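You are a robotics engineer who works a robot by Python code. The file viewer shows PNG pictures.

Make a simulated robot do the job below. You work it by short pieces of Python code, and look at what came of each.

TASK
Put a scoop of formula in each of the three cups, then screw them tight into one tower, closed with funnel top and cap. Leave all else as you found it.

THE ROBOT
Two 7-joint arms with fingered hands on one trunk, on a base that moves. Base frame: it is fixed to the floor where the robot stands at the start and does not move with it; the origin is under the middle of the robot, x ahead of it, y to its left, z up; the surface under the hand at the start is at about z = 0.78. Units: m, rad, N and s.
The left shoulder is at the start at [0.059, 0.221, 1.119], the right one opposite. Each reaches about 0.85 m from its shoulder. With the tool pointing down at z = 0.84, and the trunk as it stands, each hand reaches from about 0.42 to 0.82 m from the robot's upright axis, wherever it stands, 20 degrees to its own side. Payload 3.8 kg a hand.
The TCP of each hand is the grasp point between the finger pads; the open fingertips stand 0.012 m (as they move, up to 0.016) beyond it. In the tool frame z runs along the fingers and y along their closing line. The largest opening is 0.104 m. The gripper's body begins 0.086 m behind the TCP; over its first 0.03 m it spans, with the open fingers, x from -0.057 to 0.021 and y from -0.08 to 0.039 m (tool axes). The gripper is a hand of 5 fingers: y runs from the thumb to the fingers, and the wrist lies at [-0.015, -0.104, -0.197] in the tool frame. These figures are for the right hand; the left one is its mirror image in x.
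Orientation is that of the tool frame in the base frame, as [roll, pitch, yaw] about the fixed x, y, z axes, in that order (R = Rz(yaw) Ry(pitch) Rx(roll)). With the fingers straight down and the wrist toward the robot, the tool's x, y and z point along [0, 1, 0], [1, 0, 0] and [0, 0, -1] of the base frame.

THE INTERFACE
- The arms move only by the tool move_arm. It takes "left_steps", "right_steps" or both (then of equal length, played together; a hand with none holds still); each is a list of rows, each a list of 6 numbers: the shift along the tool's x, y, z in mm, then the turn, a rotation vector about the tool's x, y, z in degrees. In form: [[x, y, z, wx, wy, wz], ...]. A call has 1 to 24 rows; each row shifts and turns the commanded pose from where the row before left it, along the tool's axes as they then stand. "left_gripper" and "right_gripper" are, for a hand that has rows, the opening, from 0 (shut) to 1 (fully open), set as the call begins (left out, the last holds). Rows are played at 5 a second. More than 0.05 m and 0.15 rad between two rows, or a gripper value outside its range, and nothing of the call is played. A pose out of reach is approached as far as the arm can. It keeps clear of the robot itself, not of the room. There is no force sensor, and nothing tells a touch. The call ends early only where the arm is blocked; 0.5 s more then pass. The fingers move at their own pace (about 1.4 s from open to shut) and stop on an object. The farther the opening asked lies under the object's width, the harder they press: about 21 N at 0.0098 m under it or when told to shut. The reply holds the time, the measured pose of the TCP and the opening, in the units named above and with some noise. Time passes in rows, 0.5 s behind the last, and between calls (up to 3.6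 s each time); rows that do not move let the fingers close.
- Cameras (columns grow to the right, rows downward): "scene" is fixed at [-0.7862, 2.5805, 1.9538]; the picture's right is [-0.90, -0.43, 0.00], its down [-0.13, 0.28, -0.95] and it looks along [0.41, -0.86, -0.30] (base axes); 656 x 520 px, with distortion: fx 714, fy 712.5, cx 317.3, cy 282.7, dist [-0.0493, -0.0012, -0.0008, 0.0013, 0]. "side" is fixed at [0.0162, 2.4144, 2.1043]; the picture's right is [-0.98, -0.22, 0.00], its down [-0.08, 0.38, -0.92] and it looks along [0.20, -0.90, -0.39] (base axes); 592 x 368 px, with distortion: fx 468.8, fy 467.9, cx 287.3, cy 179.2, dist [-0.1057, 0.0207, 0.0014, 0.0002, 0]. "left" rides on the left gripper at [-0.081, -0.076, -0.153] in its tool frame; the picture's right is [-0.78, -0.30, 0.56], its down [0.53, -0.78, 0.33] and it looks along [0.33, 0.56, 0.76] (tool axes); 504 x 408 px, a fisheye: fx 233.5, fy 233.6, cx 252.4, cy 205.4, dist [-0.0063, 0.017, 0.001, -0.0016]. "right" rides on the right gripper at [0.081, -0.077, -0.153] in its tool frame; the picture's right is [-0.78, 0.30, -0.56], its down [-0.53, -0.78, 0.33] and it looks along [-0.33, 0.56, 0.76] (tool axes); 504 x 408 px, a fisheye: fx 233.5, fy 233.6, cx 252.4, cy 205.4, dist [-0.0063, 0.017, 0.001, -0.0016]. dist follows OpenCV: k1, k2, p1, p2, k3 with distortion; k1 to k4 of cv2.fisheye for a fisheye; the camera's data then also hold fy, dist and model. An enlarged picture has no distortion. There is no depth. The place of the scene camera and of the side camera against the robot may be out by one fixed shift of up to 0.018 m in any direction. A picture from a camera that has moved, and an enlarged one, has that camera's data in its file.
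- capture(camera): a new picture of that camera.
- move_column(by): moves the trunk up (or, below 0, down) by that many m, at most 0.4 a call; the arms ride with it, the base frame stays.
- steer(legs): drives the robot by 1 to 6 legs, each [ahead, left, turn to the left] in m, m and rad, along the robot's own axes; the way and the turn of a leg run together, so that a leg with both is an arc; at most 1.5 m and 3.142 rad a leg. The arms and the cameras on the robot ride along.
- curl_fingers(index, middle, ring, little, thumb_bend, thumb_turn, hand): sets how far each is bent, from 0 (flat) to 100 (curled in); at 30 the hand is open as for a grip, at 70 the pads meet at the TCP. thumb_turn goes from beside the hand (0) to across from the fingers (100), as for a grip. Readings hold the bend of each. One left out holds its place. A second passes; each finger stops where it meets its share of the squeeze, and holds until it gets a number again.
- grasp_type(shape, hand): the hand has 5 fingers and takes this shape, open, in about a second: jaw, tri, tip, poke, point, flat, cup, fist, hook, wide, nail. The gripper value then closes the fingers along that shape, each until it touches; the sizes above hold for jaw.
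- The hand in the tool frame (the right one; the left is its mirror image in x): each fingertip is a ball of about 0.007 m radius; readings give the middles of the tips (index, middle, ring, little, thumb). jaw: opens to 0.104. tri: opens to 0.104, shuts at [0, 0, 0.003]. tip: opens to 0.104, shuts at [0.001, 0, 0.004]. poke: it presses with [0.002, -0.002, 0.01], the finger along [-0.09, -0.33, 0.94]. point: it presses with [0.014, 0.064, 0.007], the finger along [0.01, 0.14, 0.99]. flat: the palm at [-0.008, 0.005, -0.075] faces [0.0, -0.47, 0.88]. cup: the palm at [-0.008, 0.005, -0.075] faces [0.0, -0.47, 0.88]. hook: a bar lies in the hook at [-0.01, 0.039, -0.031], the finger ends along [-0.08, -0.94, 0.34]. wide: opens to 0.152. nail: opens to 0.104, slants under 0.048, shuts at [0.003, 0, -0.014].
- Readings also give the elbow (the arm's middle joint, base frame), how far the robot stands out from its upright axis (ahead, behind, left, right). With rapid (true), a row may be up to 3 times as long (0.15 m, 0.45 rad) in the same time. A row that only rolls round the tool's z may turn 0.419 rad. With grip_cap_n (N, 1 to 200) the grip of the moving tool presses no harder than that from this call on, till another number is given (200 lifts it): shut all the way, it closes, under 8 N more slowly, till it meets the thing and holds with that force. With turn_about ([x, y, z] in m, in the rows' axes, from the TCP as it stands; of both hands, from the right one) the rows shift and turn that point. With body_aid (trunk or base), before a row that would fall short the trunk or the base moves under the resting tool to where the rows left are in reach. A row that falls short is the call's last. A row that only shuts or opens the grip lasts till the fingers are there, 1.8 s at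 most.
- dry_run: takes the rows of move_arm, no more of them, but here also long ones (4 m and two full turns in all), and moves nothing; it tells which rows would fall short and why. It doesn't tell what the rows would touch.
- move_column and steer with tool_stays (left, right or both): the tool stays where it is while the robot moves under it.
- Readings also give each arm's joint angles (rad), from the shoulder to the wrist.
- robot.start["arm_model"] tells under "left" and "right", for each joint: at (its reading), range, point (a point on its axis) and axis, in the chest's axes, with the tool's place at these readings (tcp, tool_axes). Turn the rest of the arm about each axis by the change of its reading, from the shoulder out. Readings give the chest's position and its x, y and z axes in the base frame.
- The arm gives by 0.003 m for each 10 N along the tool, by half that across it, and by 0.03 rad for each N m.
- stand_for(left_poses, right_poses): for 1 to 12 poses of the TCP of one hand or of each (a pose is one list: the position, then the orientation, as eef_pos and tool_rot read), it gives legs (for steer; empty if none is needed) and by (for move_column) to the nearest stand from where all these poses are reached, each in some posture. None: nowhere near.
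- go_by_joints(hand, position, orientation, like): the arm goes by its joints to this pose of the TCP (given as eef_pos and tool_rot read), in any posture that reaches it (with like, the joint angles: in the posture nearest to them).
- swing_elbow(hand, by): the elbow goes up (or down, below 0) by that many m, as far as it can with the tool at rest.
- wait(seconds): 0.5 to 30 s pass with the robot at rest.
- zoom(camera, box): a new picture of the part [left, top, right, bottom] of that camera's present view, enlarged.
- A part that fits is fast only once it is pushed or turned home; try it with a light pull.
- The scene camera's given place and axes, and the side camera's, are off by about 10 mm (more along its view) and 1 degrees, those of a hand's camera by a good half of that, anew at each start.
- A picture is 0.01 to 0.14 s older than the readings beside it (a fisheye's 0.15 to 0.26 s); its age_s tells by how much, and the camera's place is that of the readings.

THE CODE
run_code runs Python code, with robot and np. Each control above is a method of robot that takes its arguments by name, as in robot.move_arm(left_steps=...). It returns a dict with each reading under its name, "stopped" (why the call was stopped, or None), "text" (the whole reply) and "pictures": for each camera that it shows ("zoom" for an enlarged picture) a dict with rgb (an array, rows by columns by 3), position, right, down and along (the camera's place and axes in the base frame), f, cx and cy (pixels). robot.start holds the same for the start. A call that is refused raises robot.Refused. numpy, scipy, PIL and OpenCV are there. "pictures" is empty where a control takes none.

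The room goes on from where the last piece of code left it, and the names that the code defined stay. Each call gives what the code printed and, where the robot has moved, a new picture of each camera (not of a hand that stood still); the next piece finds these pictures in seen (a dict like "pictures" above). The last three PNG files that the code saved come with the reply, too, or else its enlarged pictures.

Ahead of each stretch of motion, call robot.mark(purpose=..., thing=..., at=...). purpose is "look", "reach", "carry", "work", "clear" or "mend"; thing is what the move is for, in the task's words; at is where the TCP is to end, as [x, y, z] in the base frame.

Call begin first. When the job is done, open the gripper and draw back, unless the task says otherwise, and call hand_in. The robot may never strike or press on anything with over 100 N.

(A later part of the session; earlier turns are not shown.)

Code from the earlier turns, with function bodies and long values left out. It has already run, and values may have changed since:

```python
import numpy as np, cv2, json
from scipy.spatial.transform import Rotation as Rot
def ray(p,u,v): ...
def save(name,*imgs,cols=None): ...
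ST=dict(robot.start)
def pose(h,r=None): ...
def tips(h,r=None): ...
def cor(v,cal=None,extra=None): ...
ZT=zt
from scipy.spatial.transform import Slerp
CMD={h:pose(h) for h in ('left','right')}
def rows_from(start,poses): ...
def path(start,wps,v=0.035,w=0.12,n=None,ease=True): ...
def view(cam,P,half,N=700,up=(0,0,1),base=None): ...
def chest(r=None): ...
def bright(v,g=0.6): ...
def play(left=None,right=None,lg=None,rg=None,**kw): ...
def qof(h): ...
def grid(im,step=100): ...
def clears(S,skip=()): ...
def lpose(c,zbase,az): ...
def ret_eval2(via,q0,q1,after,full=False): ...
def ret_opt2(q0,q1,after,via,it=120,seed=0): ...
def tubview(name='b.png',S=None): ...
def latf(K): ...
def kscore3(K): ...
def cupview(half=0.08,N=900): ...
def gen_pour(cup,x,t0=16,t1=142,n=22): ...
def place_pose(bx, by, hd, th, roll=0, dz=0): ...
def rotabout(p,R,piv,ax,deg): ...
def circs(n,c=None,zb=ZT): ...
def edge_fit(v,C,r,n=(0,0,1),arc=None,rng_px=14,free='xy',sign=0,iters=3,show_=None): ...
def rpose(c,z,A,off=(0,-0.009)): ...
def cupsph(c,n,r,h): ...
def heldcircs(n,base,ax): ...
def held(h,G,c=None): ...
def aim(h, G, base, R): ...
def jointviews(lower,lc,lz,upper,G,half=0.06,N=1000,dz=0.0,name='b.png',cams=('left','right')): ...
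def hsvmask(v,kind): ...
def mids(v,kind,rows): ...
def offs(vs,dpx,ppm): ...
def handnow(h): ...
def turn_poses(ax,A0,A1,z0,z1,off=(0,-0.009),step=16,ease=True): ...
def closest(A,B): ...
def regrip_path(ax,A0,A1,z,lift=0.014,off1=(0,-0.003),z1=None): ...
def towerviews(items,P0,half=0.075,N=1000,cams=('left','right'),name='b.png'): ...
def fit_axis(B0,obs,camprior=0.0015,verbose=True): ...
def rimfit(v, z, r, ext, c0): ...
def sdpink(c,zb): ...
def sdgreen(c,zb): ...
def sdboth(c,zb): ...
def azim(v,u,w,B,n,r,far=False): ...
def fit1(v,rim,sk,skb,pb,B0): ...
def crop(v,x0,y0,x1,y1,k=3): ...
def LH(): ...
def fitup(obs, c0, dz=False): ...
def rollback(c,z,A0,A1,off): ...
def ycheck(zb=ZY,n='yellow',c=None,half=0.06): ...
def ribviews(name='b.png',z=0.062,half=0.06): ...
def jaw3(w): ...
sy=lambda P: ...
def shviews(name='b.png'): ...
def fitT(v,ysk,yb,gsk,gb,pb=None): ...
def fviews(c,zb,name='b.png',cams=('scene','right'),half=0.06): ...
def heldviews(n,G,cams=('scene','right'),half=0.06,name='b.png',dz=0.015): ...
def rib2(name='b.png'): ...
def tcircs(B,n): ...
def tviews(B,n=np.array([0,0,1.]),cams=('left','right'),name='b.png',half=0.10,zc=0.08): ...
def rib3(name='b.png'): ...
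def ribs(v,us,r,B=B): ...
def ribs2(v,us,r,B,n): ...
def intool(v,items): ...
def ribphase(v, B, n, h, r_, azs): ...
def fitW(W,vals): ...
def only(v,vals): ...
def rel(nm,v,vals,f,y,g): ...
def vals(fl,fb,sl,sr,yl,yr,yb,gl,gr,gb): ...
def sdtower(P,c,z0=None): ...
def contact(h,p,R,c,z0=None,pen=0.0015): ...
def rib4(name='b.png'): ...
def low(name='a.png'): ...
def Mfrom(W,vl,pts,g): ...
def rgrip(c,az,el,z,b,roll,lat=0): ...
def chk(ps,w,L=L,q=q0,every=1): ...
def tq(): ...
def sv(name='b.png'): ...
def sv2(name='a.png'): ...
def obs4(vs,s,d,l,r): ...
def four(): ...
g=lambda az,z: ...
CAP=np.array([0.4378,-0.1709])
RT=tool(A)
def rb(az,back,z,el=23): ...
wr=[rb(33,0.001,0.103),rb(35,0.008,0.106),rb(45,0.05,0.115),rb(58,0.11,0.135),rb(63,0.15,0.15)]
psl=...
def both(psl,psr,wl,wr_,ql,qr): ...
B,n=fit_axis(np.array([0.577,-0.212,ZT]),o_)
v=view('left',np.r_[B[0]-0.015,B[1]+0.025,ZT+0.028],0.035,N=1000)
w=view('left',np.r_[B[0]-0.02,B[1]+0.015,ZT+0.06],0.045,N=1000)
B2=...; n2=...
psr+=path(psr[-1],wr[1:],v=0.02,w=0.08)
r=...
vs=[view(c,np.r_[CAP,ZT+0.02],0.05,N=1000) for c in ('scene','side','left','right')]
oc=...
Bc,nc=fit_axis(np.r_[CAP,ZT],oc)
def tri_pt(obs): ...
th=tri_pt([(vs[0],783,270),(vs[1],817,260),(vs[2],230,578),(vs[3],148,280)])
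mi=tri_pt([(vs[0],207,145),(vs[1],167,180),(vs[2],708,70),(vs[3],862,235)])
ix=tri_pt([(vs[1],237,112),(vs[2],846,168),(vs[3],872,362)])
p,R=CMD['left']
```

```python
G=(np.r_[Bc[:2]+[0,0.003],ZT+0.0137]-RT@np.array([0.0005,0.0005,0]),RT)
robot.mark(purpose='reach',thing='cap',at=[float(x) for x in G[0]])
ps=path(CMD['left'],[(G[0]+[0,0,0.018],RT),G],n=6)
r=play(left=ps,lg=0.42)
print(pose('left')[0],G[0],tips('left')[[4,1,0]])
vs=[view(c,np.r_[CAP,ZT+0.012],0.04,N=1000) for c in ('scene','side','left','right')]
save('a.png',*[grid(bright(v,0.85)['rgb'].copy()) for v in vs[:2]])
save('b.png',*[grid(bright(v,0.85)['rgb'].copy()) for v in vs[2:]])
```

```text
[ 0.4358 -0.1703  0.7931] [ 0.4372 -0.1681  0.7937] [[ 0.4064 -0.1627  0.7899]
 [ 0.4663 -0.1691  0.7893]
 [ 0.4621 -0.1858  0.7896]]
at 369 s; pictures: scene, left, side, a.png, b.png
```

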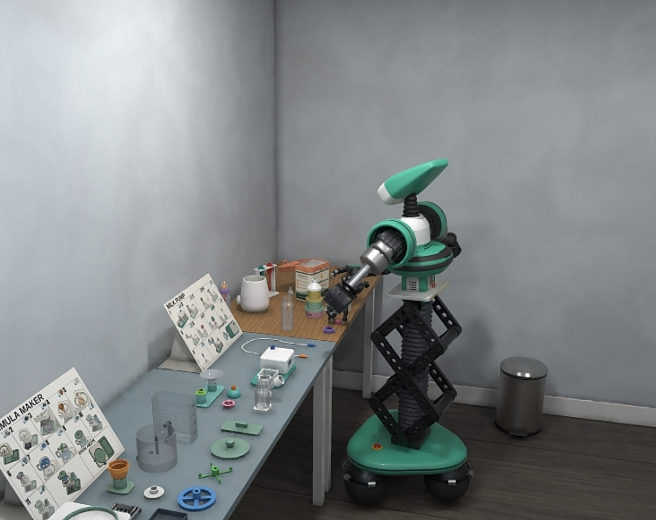

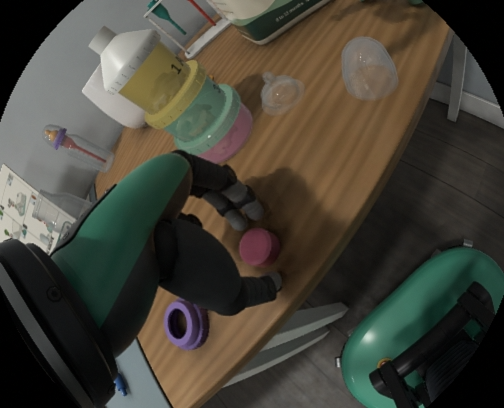

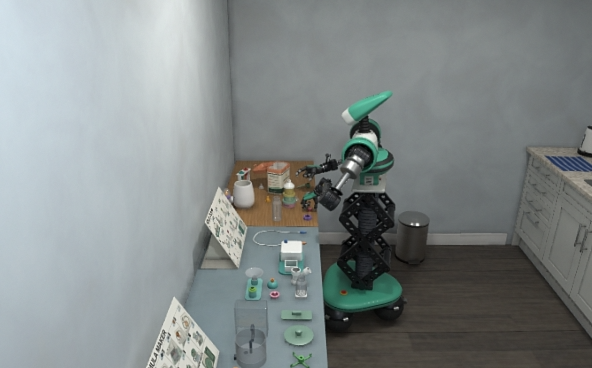

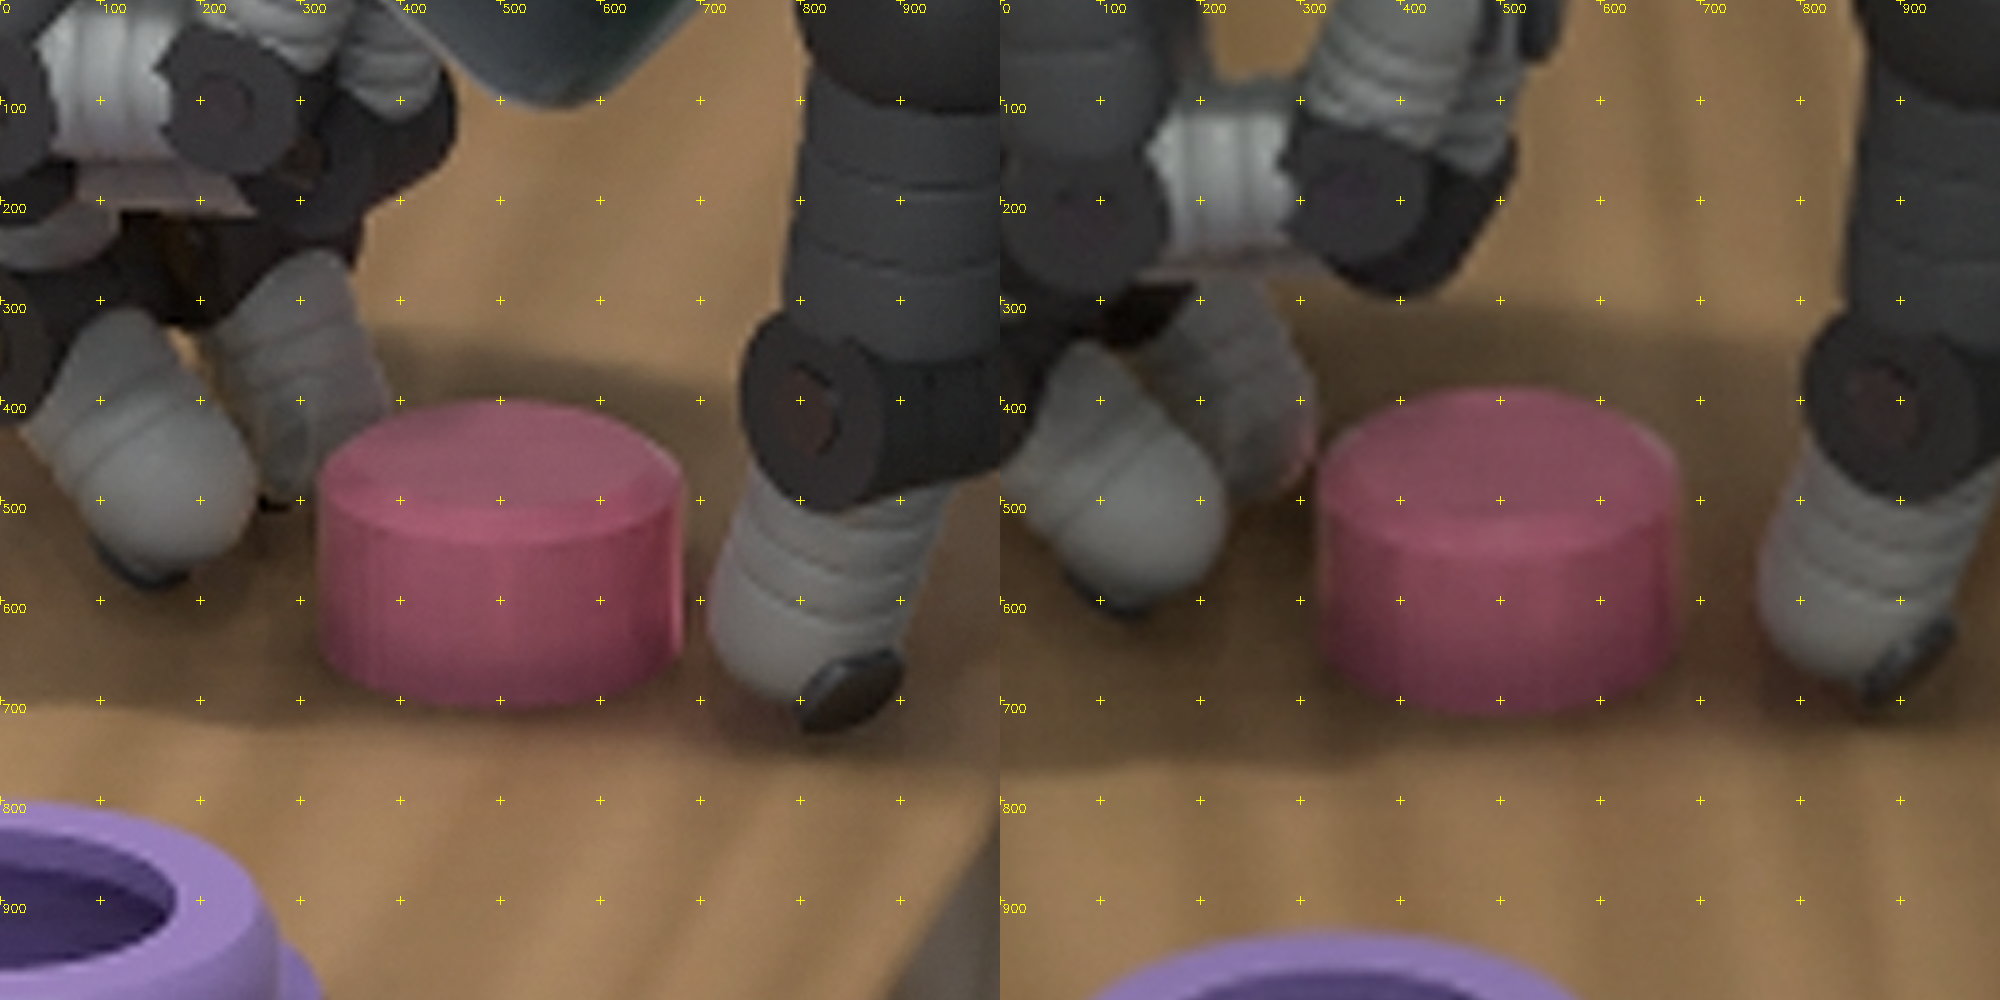

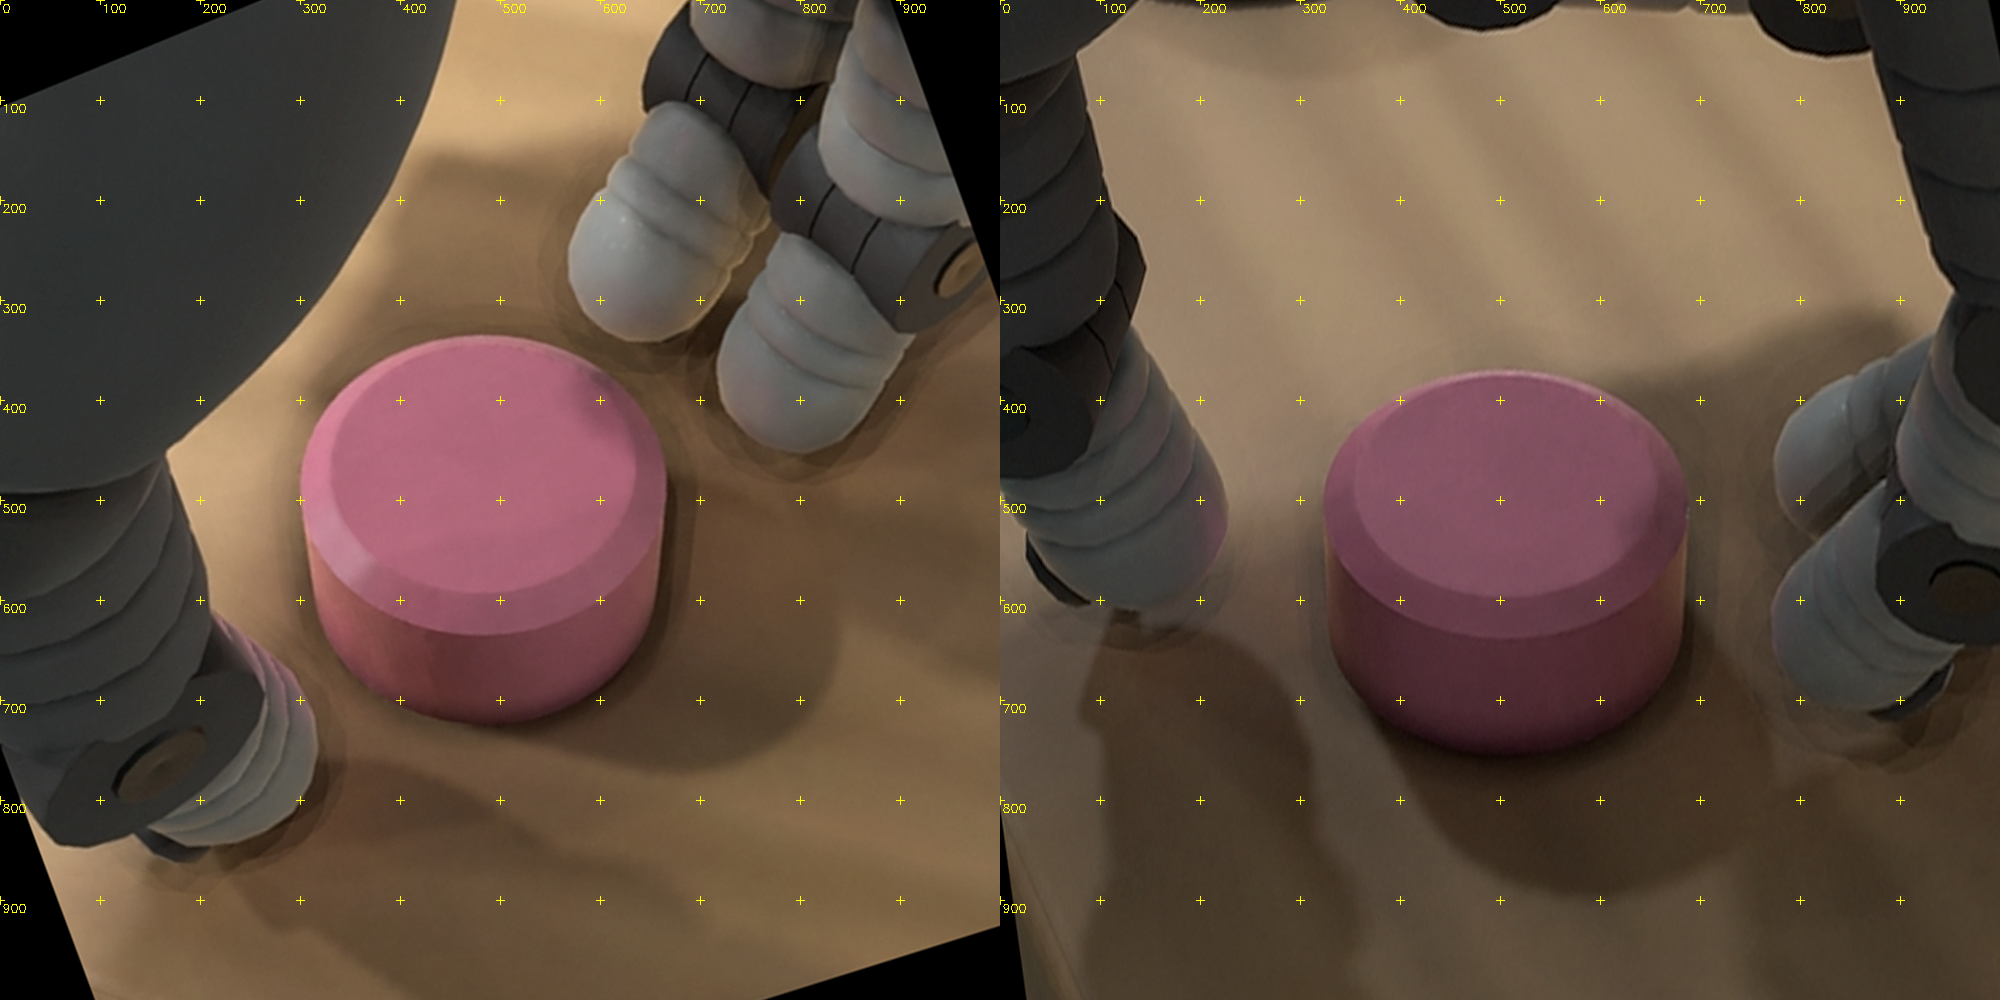

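```python
r=play(left=[G],lg=0.15)
print(ST['left_width'],ST['left_fingertips'],pose('left')[0])
vc=[view(c,np.r_[CAP,ZT+0.012],0.04,N=1000) for c in ('side','right')]
save('c.png',*[grid(bright(v,0.85)['rgb'].copy()) for v in vc])
vs=[view(c,np.r_[0.578,-0.213,ZT+0.155],0.05,N=1000) for c in ('scene','side','left','right')]
save('a.png',*[grid(bright(v,0.95)['rgb'].copy()) for v in vs[:2]])
save('b.png',*[grid(bright(v,0.95)['rgb'].copy()) for v in vs[2:]])
```

```text
0.0231 [[-0.0078, 0.0193, 0.0047], [0.009, 0.0179, 0.0023], [0.0252, -0.0074, -0.0596], [0.0343, -0.0081, -0.0663], [-0.0014, -0.0157, 0.003]] [ 0.4361 -0.1701  0.7934]
at 370 s; pictures: scene, left, side, c.png, a.png, b.png
```

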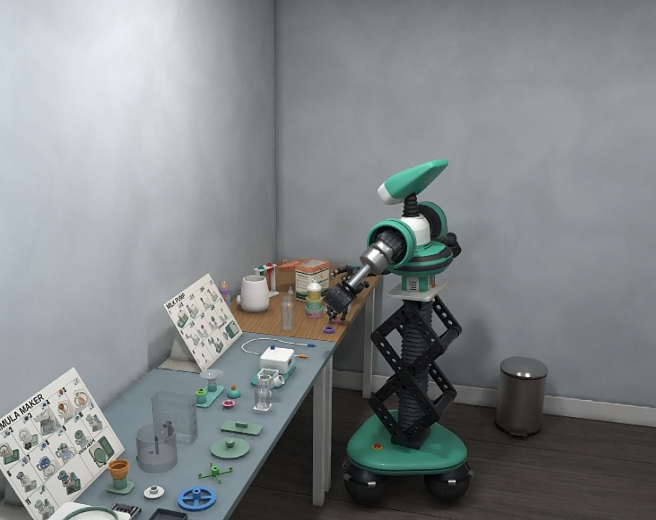

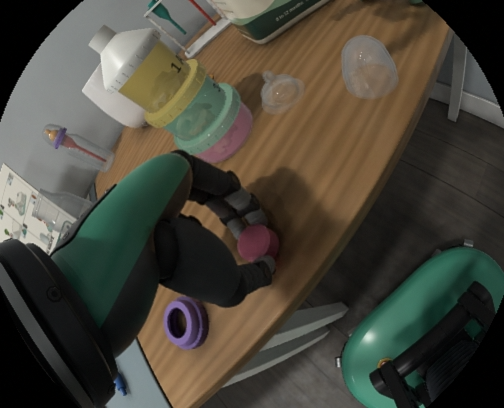

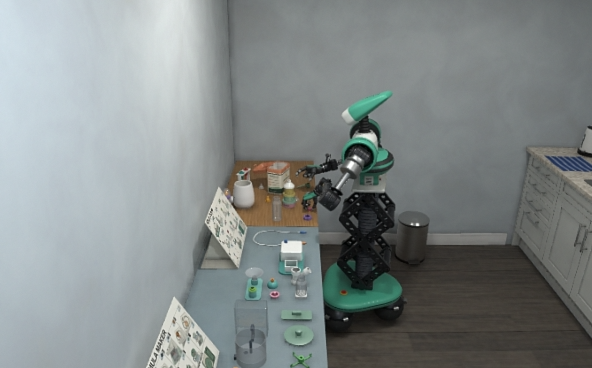

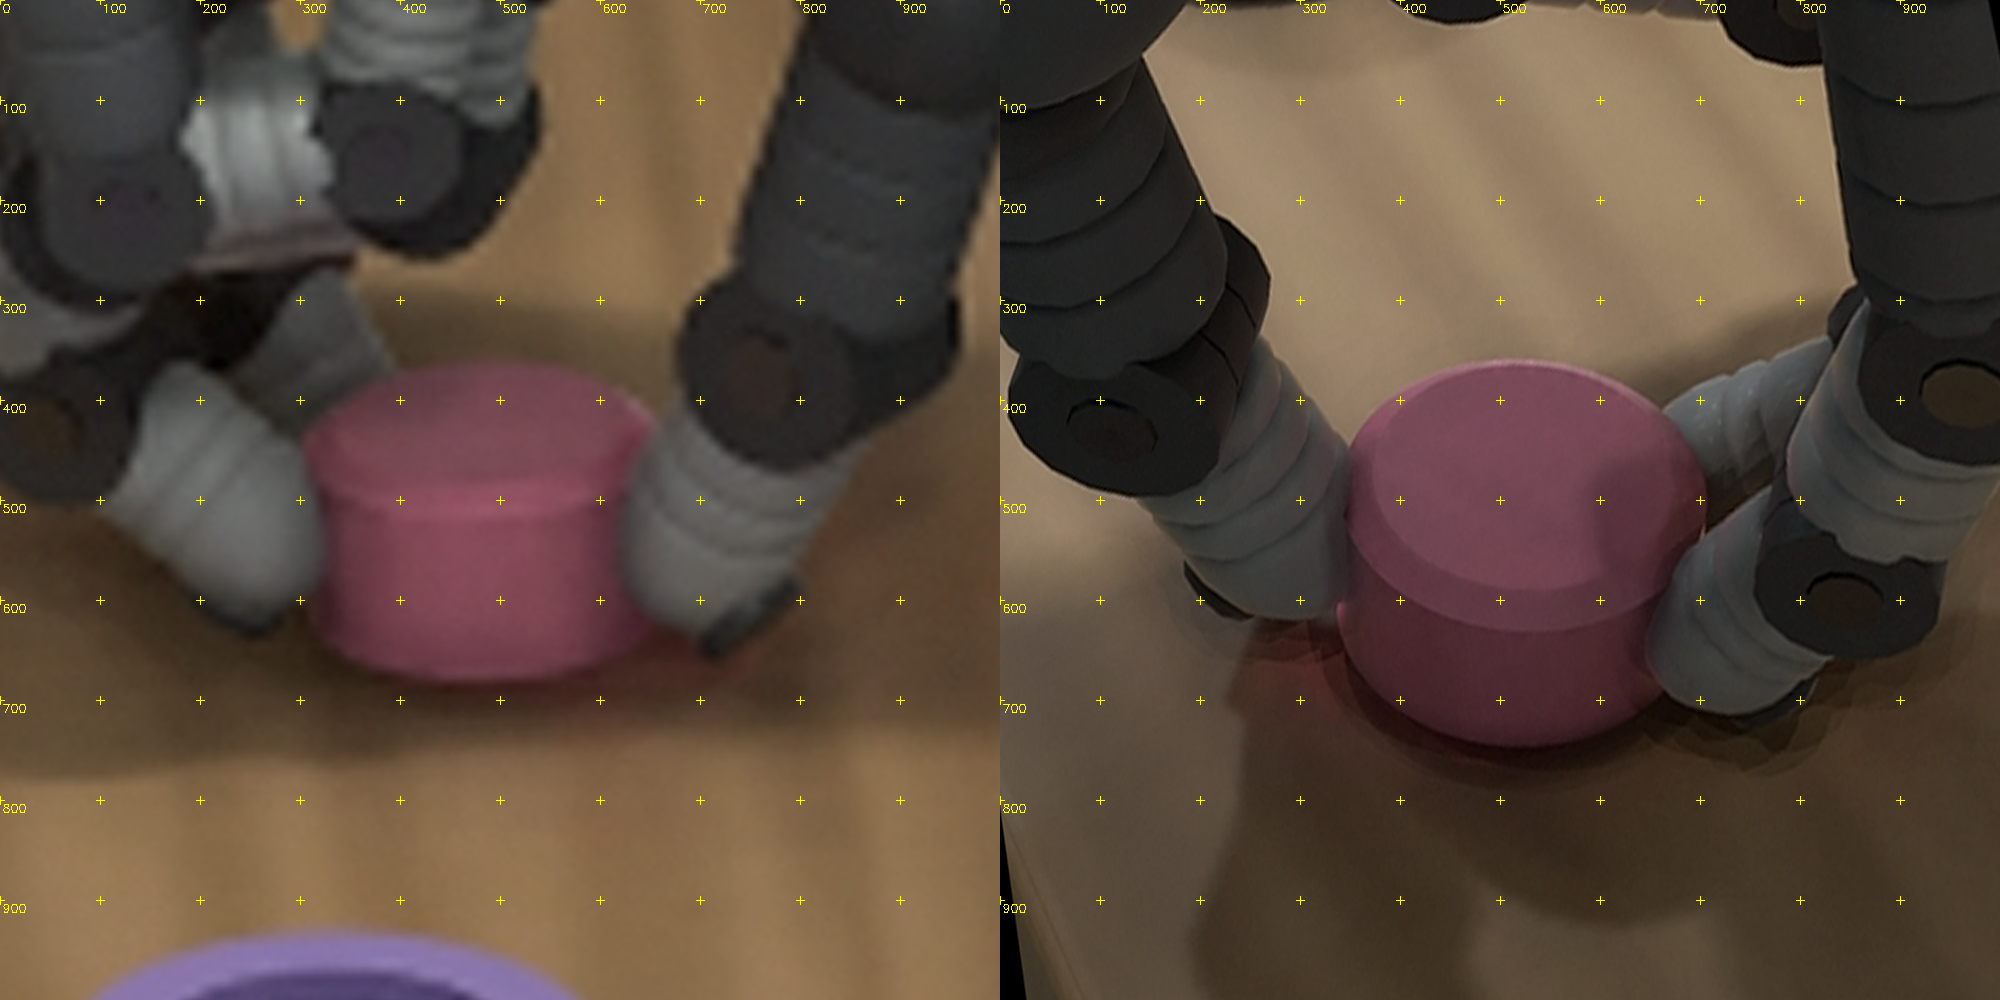

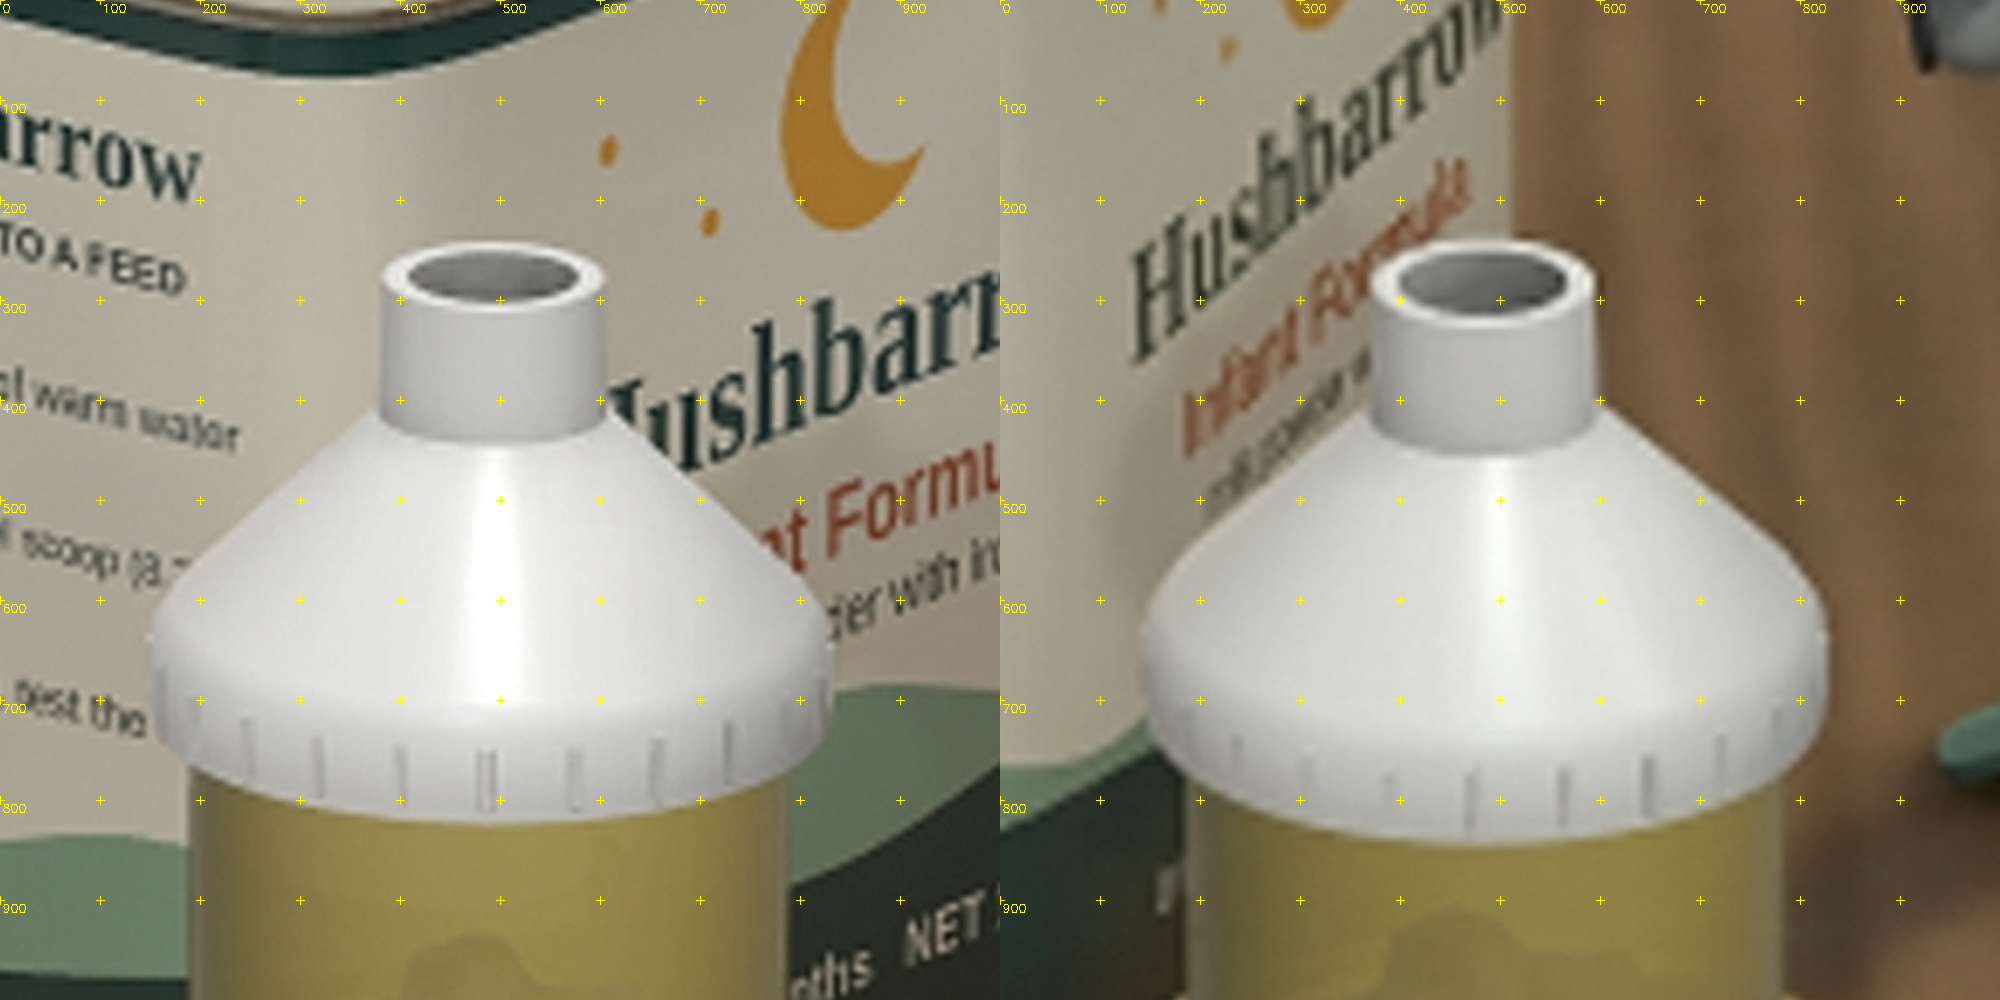

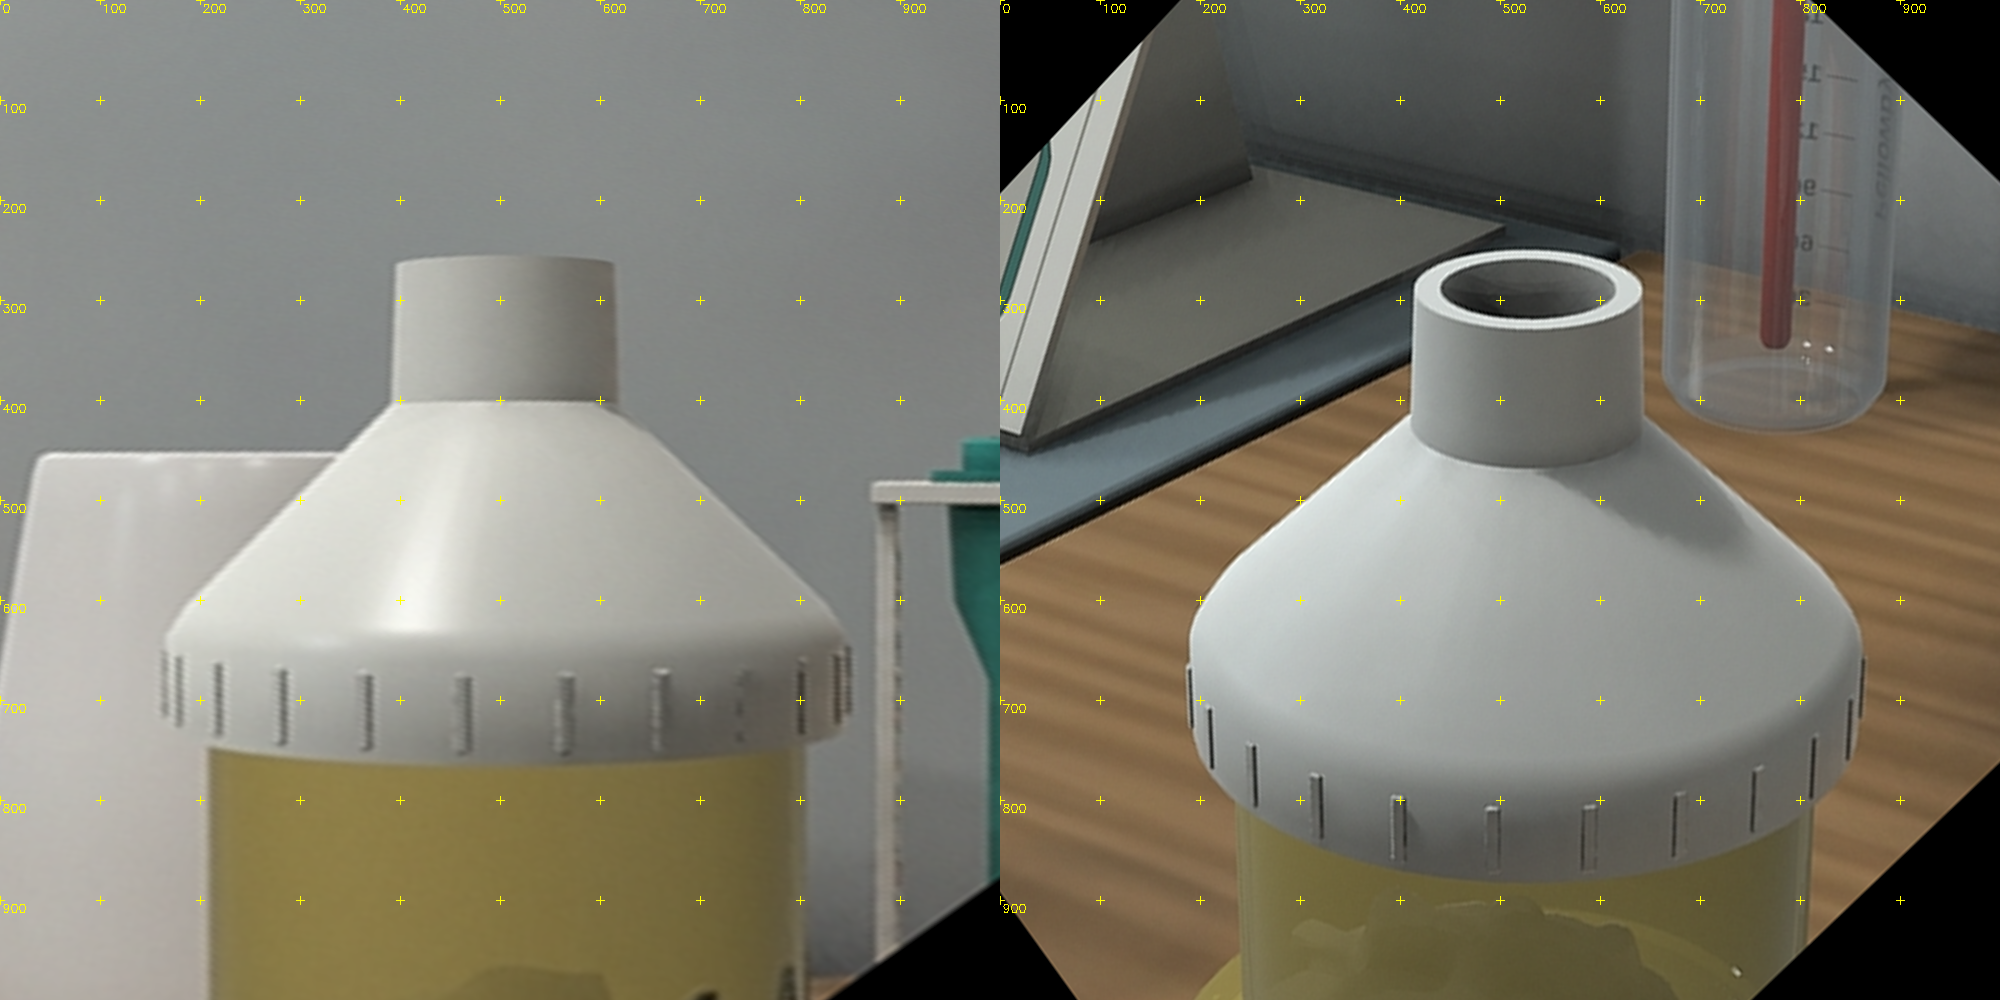

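```python
os_=[(vs[0],0.178,0.0111,[381,605,241,312]),(vs[0],0.137,0.0342,[150,836,None,None]),(vs[0],0.1325,0.0342,[None,None,None,825]),
(vs[1],0.178,0.0111,[371,595,240,328]),(vs[1],0.137,0.0342,[140,829,None,None]),(vs[1],0.1325,0.0342,[None,None,None,844]),
(vs[2],0.178,0.0111,[396,615,254,None]),(vs[2],0.137,0.0342,[160,851,None,None]),(vs[2],0.1325,0.0342,[None,None,None,766]),
(vs[3],0.178,0.0111,[414,642,249,330]),(vs[3],0.137,0.0342,[188,864,None,None]),(vs[3],0.1325,0.0342,[None,None,None,882])]
Bs,ns=fit_axis(np.array([0.578,-0.213,ZT]),os_)
SP=Bs+0.178*ns; print(SP, Bs+0.15*ns)
Bc2,nc2=fit_axis(np.r_[CAP,ZT],[(vc[0],0.014,0.0146,[303,None,None,518]),(vc[0],0,0.0146,[303,None,None,683]),(vc[0],0.016,0.0121,[None,None,363,480]),(vc[1],0.014,0.0146,[347,708,None,631]),(vc[1],0,0.0146,[337,None,None,747]),(vc[1],0.016,0.0121,[372,677,None,591])],camprior=0.0005)
```

```text
res [ 0.5  0.1  0.8  0.2  0.1 -0.7 -1.1  0.2 -0.1  0.3  0.2  0.9 -0.9 -0.5 -0.8 -0.   0.3  0.7  0.2 -0.2 -0.2  0.3  0.5  0.   0.2 -0.4 -0.5] cam [ 0.1  0.3 -0.2  0.6  0.4 -0.1 -0.6  0.7  0.5 -0.1 -1.4 -0.2]
base [ 0.5792 -0.2148  0.78  ] lean deg [-0.   0.2]
[ 0.5792 -0.2143  0.958 ] [ 0.5792 -0.2143  0.93  ]
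res [-0.3  0.2  0.4 -0.7 -0.1  0.7 -1.2  0.3  0.5  0.3 -0.7  0.2  0.5  0.2] cam [ 0.1 -0.   0.  -0.1  0.  -0. ]
base [ 0.4391 -0.1727  0.7815] lean deg [ 1.4 -2.7]
at 370 s; pictures: none, as the robot has not moved
```

```python
C8=SP[:2].copy()
offc=RT.T@(Bc2-G[0]); axc=RT.T@nc2
def level(R,ax):
    a=R@ax; v=np.cross(a,[0,0,1.]); return Rot.from_rotvec(v/np.linalg.norm(v)*np.arcsin(np.linalg.norm(v))).as_matrix()@R
RC=level(RT,axc)
def capat(P,R=None):
    R=RC if R is None else R
    return np.array(P)-R@offc,R
H=capat(SP+[0,0,0.008])
half=Slerp([0,1],Rot.from_matrix([RT,RC]))(0.5).as_matrix()
ps=path(CMD['left'],[(G[0]+[0.002,0,0.018],RT),(np.array([0.463,-0.18,0.885]),half),(np.array([0.497,-0.191,0.955]),RC),(np.array([0.54,-0.203,0.989]),RC),(H[0]+[-0.006,0.002,0.008],RC),H],v=0.022)
ql=qof('left'); qr=qof('right'); ch=chest()
ol,orr=both(ps,[CMD['right']],0.025,0.09,ql,qr)
print([round(float(sdtower((p+R@offc)[None]+0.0146*np.array([[np.cos(t),np.sin(t),0] for t in np.linspace(0,6.3,13)]),C8).min())*1e3) for p,R in ps])
print(robot.dry_run(left_steps=rows_from(CMD['left'],ps))['text'][:300])
```

```text
0 L [ 0.438 -0.168  0.802] 50 [('cap', -1), ('table', 10)] ('purple', 174) 0.3 | R 106 ('tub', 79) ('teat2', 181) 0.25 | LR 120
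1 L [ 0.44  -0.168  0.818] 51 [('cap', 14), ('table', 26)] ('pump', 175) 0.27 | R 106 ('tub', 79) ('teat2', 181) 0.25 | LR 117
2 L [ 0.445 -0.17   0.837] 46 [('cap', 34), ('table', 45)] ('pump', 175) 0.23 | R 106 ('tub', 79) ('teat2', 181) 0.25 | LR 114
3 L [ 0.452 -0.174  0.856] 44 [('cap', 53), ('table', 65)] ('pump', 175) 0.21 | R 106 ('tub', 79) ('teat2', 181) 0.25 | LR 112
4 L [ 0.459 -0.178  0.875] 35 [('cap', 71), ('table', 84)] ('pump', 175) 0.2 | R 106 ('tub', 79) ('teat2', 181) 0.25 | LR 111
5 L [ 0.466 -0.181  0.894] 28 [('cap', 90), ('teat1', 102)] ('pump', 176) 0.18 | R 106 ('tub', 79) ('teat2', 181) 0.25 | LR 110
6 L [ 0.474 -0.184  0.913] 28 [('cap', 109), ('teat1', 110)] ('pump', 178) 0.18 | R 106 ('tub', 79) ('teat2', 181) 0.25 | LR 110
7 L [ 0.483 -0.187  0.932] 28 [('teat1', 121), ('cap', 129)] ('pump', 180) 0.18 | R 106 ('tub', 79) ('teat2', 181) 0.25 | LR 112
8 L [ 0.493 -0.19   0.949] 32 [('teat1', 132), ('bottle', 143)] ('pump', 183) 0.19 | R 106 ('tub', 79) ('teat2', 181) 0.25 | LR 114
9 L [ 0.505 -0.193  0.965] 27 [('teat1', 142), ('bottle', 148)] ('pump', 186) 0.22 | R 106 ('tub', 79) ('teat2', 181) 0.25 | LR 119
10 L [ 0.52  -0.198  0.98 ] 26 [('bottle', 154), ('teat1', 154)] ('pump', 192) 0.26 | R 106 ('tub', 79) ('teat2', 181) 0.25 | LR 128
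11 L [ 0.537 -0.202  0.989] 24 [('bottle', 157), ('teat1', 161)] ('pump', 197) 0.32 | R 106 ('tub', 79) ('teat2', 181) 0.25 | LR 133
12 L [ 0.558 -0.205  0.988] 19 [('tub', 150), ('bottle', 155)] ('pump', 200) 0.4 | R 106 ('tub', 79) ('teat2', 181) 0.25 | LR 131
13 L [ 0.572 -0.207  0.985] 16 [('tub', 141), ('bottle', 154)] ('pump', 203) 0.45 | R 106 ('tub', 79) ('teat2', 181) 0.25 | LR 130
14 L [ 0.577 -0.209  0.978] 10 [('tub', 136), ('bottle', 151)] ('pump', 202) 0.48 | R 106 ('tub', 79) ('teat2', 181) 0.25 | LR 128
[90, 85, 80, 76, 69, 63, 59, 49, 41, 40, 34, 24, 18, 15, 9]
every row is in reach
left fingertips at the last pose, as now bent (base frame): [[0.594, -0.223, 0.974], [0.597, -0.207, 0.974], [0.576, -0.182, 1.036], [0.577, -0.172, 1.041], [0.562, -0.208, 0.975]]
at 370 s; pictures: scene, side
```

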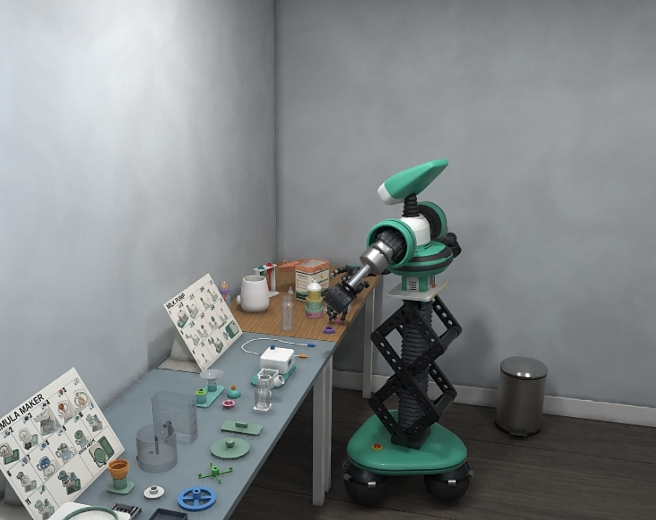

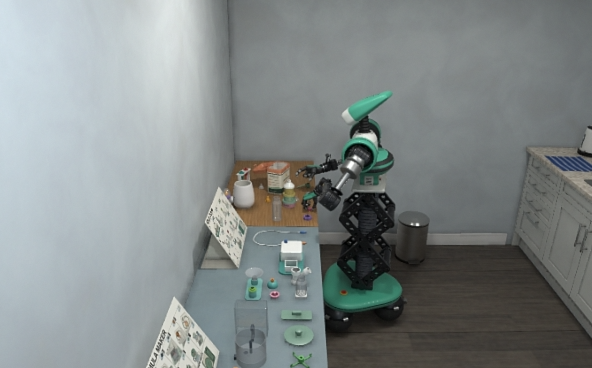

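```python
robot.mark(purpose='carry',thing='cap',at=[float(x) for x in capat(SP+[0,0,-0.012])[0]])
r=play(left=ps)
print(pose('left')[0],CMD['left'][0],ST['left_width'])
def capviews(z=0.008,half=0.035):
    vs=[view(c,SP+[0,0,z],half,N=1000) for c in ('scene','side','left','right')]
    save('a.png',*[grid(bright(v,0.9)['rgb'].copy()) for v in vs[:2]])
    save('b.png',*[grid(bright(v,0.9)['rgb'].copy()) for v in vs[2:]])
    return vs
vs=capviews()
```

```text
[ 0.5778 -0.2117  0.9769] [ 0.577  -0.2091  0.9779] 0.0224
at 373 s; pictures: scene, left, side, a.png, b.png
```

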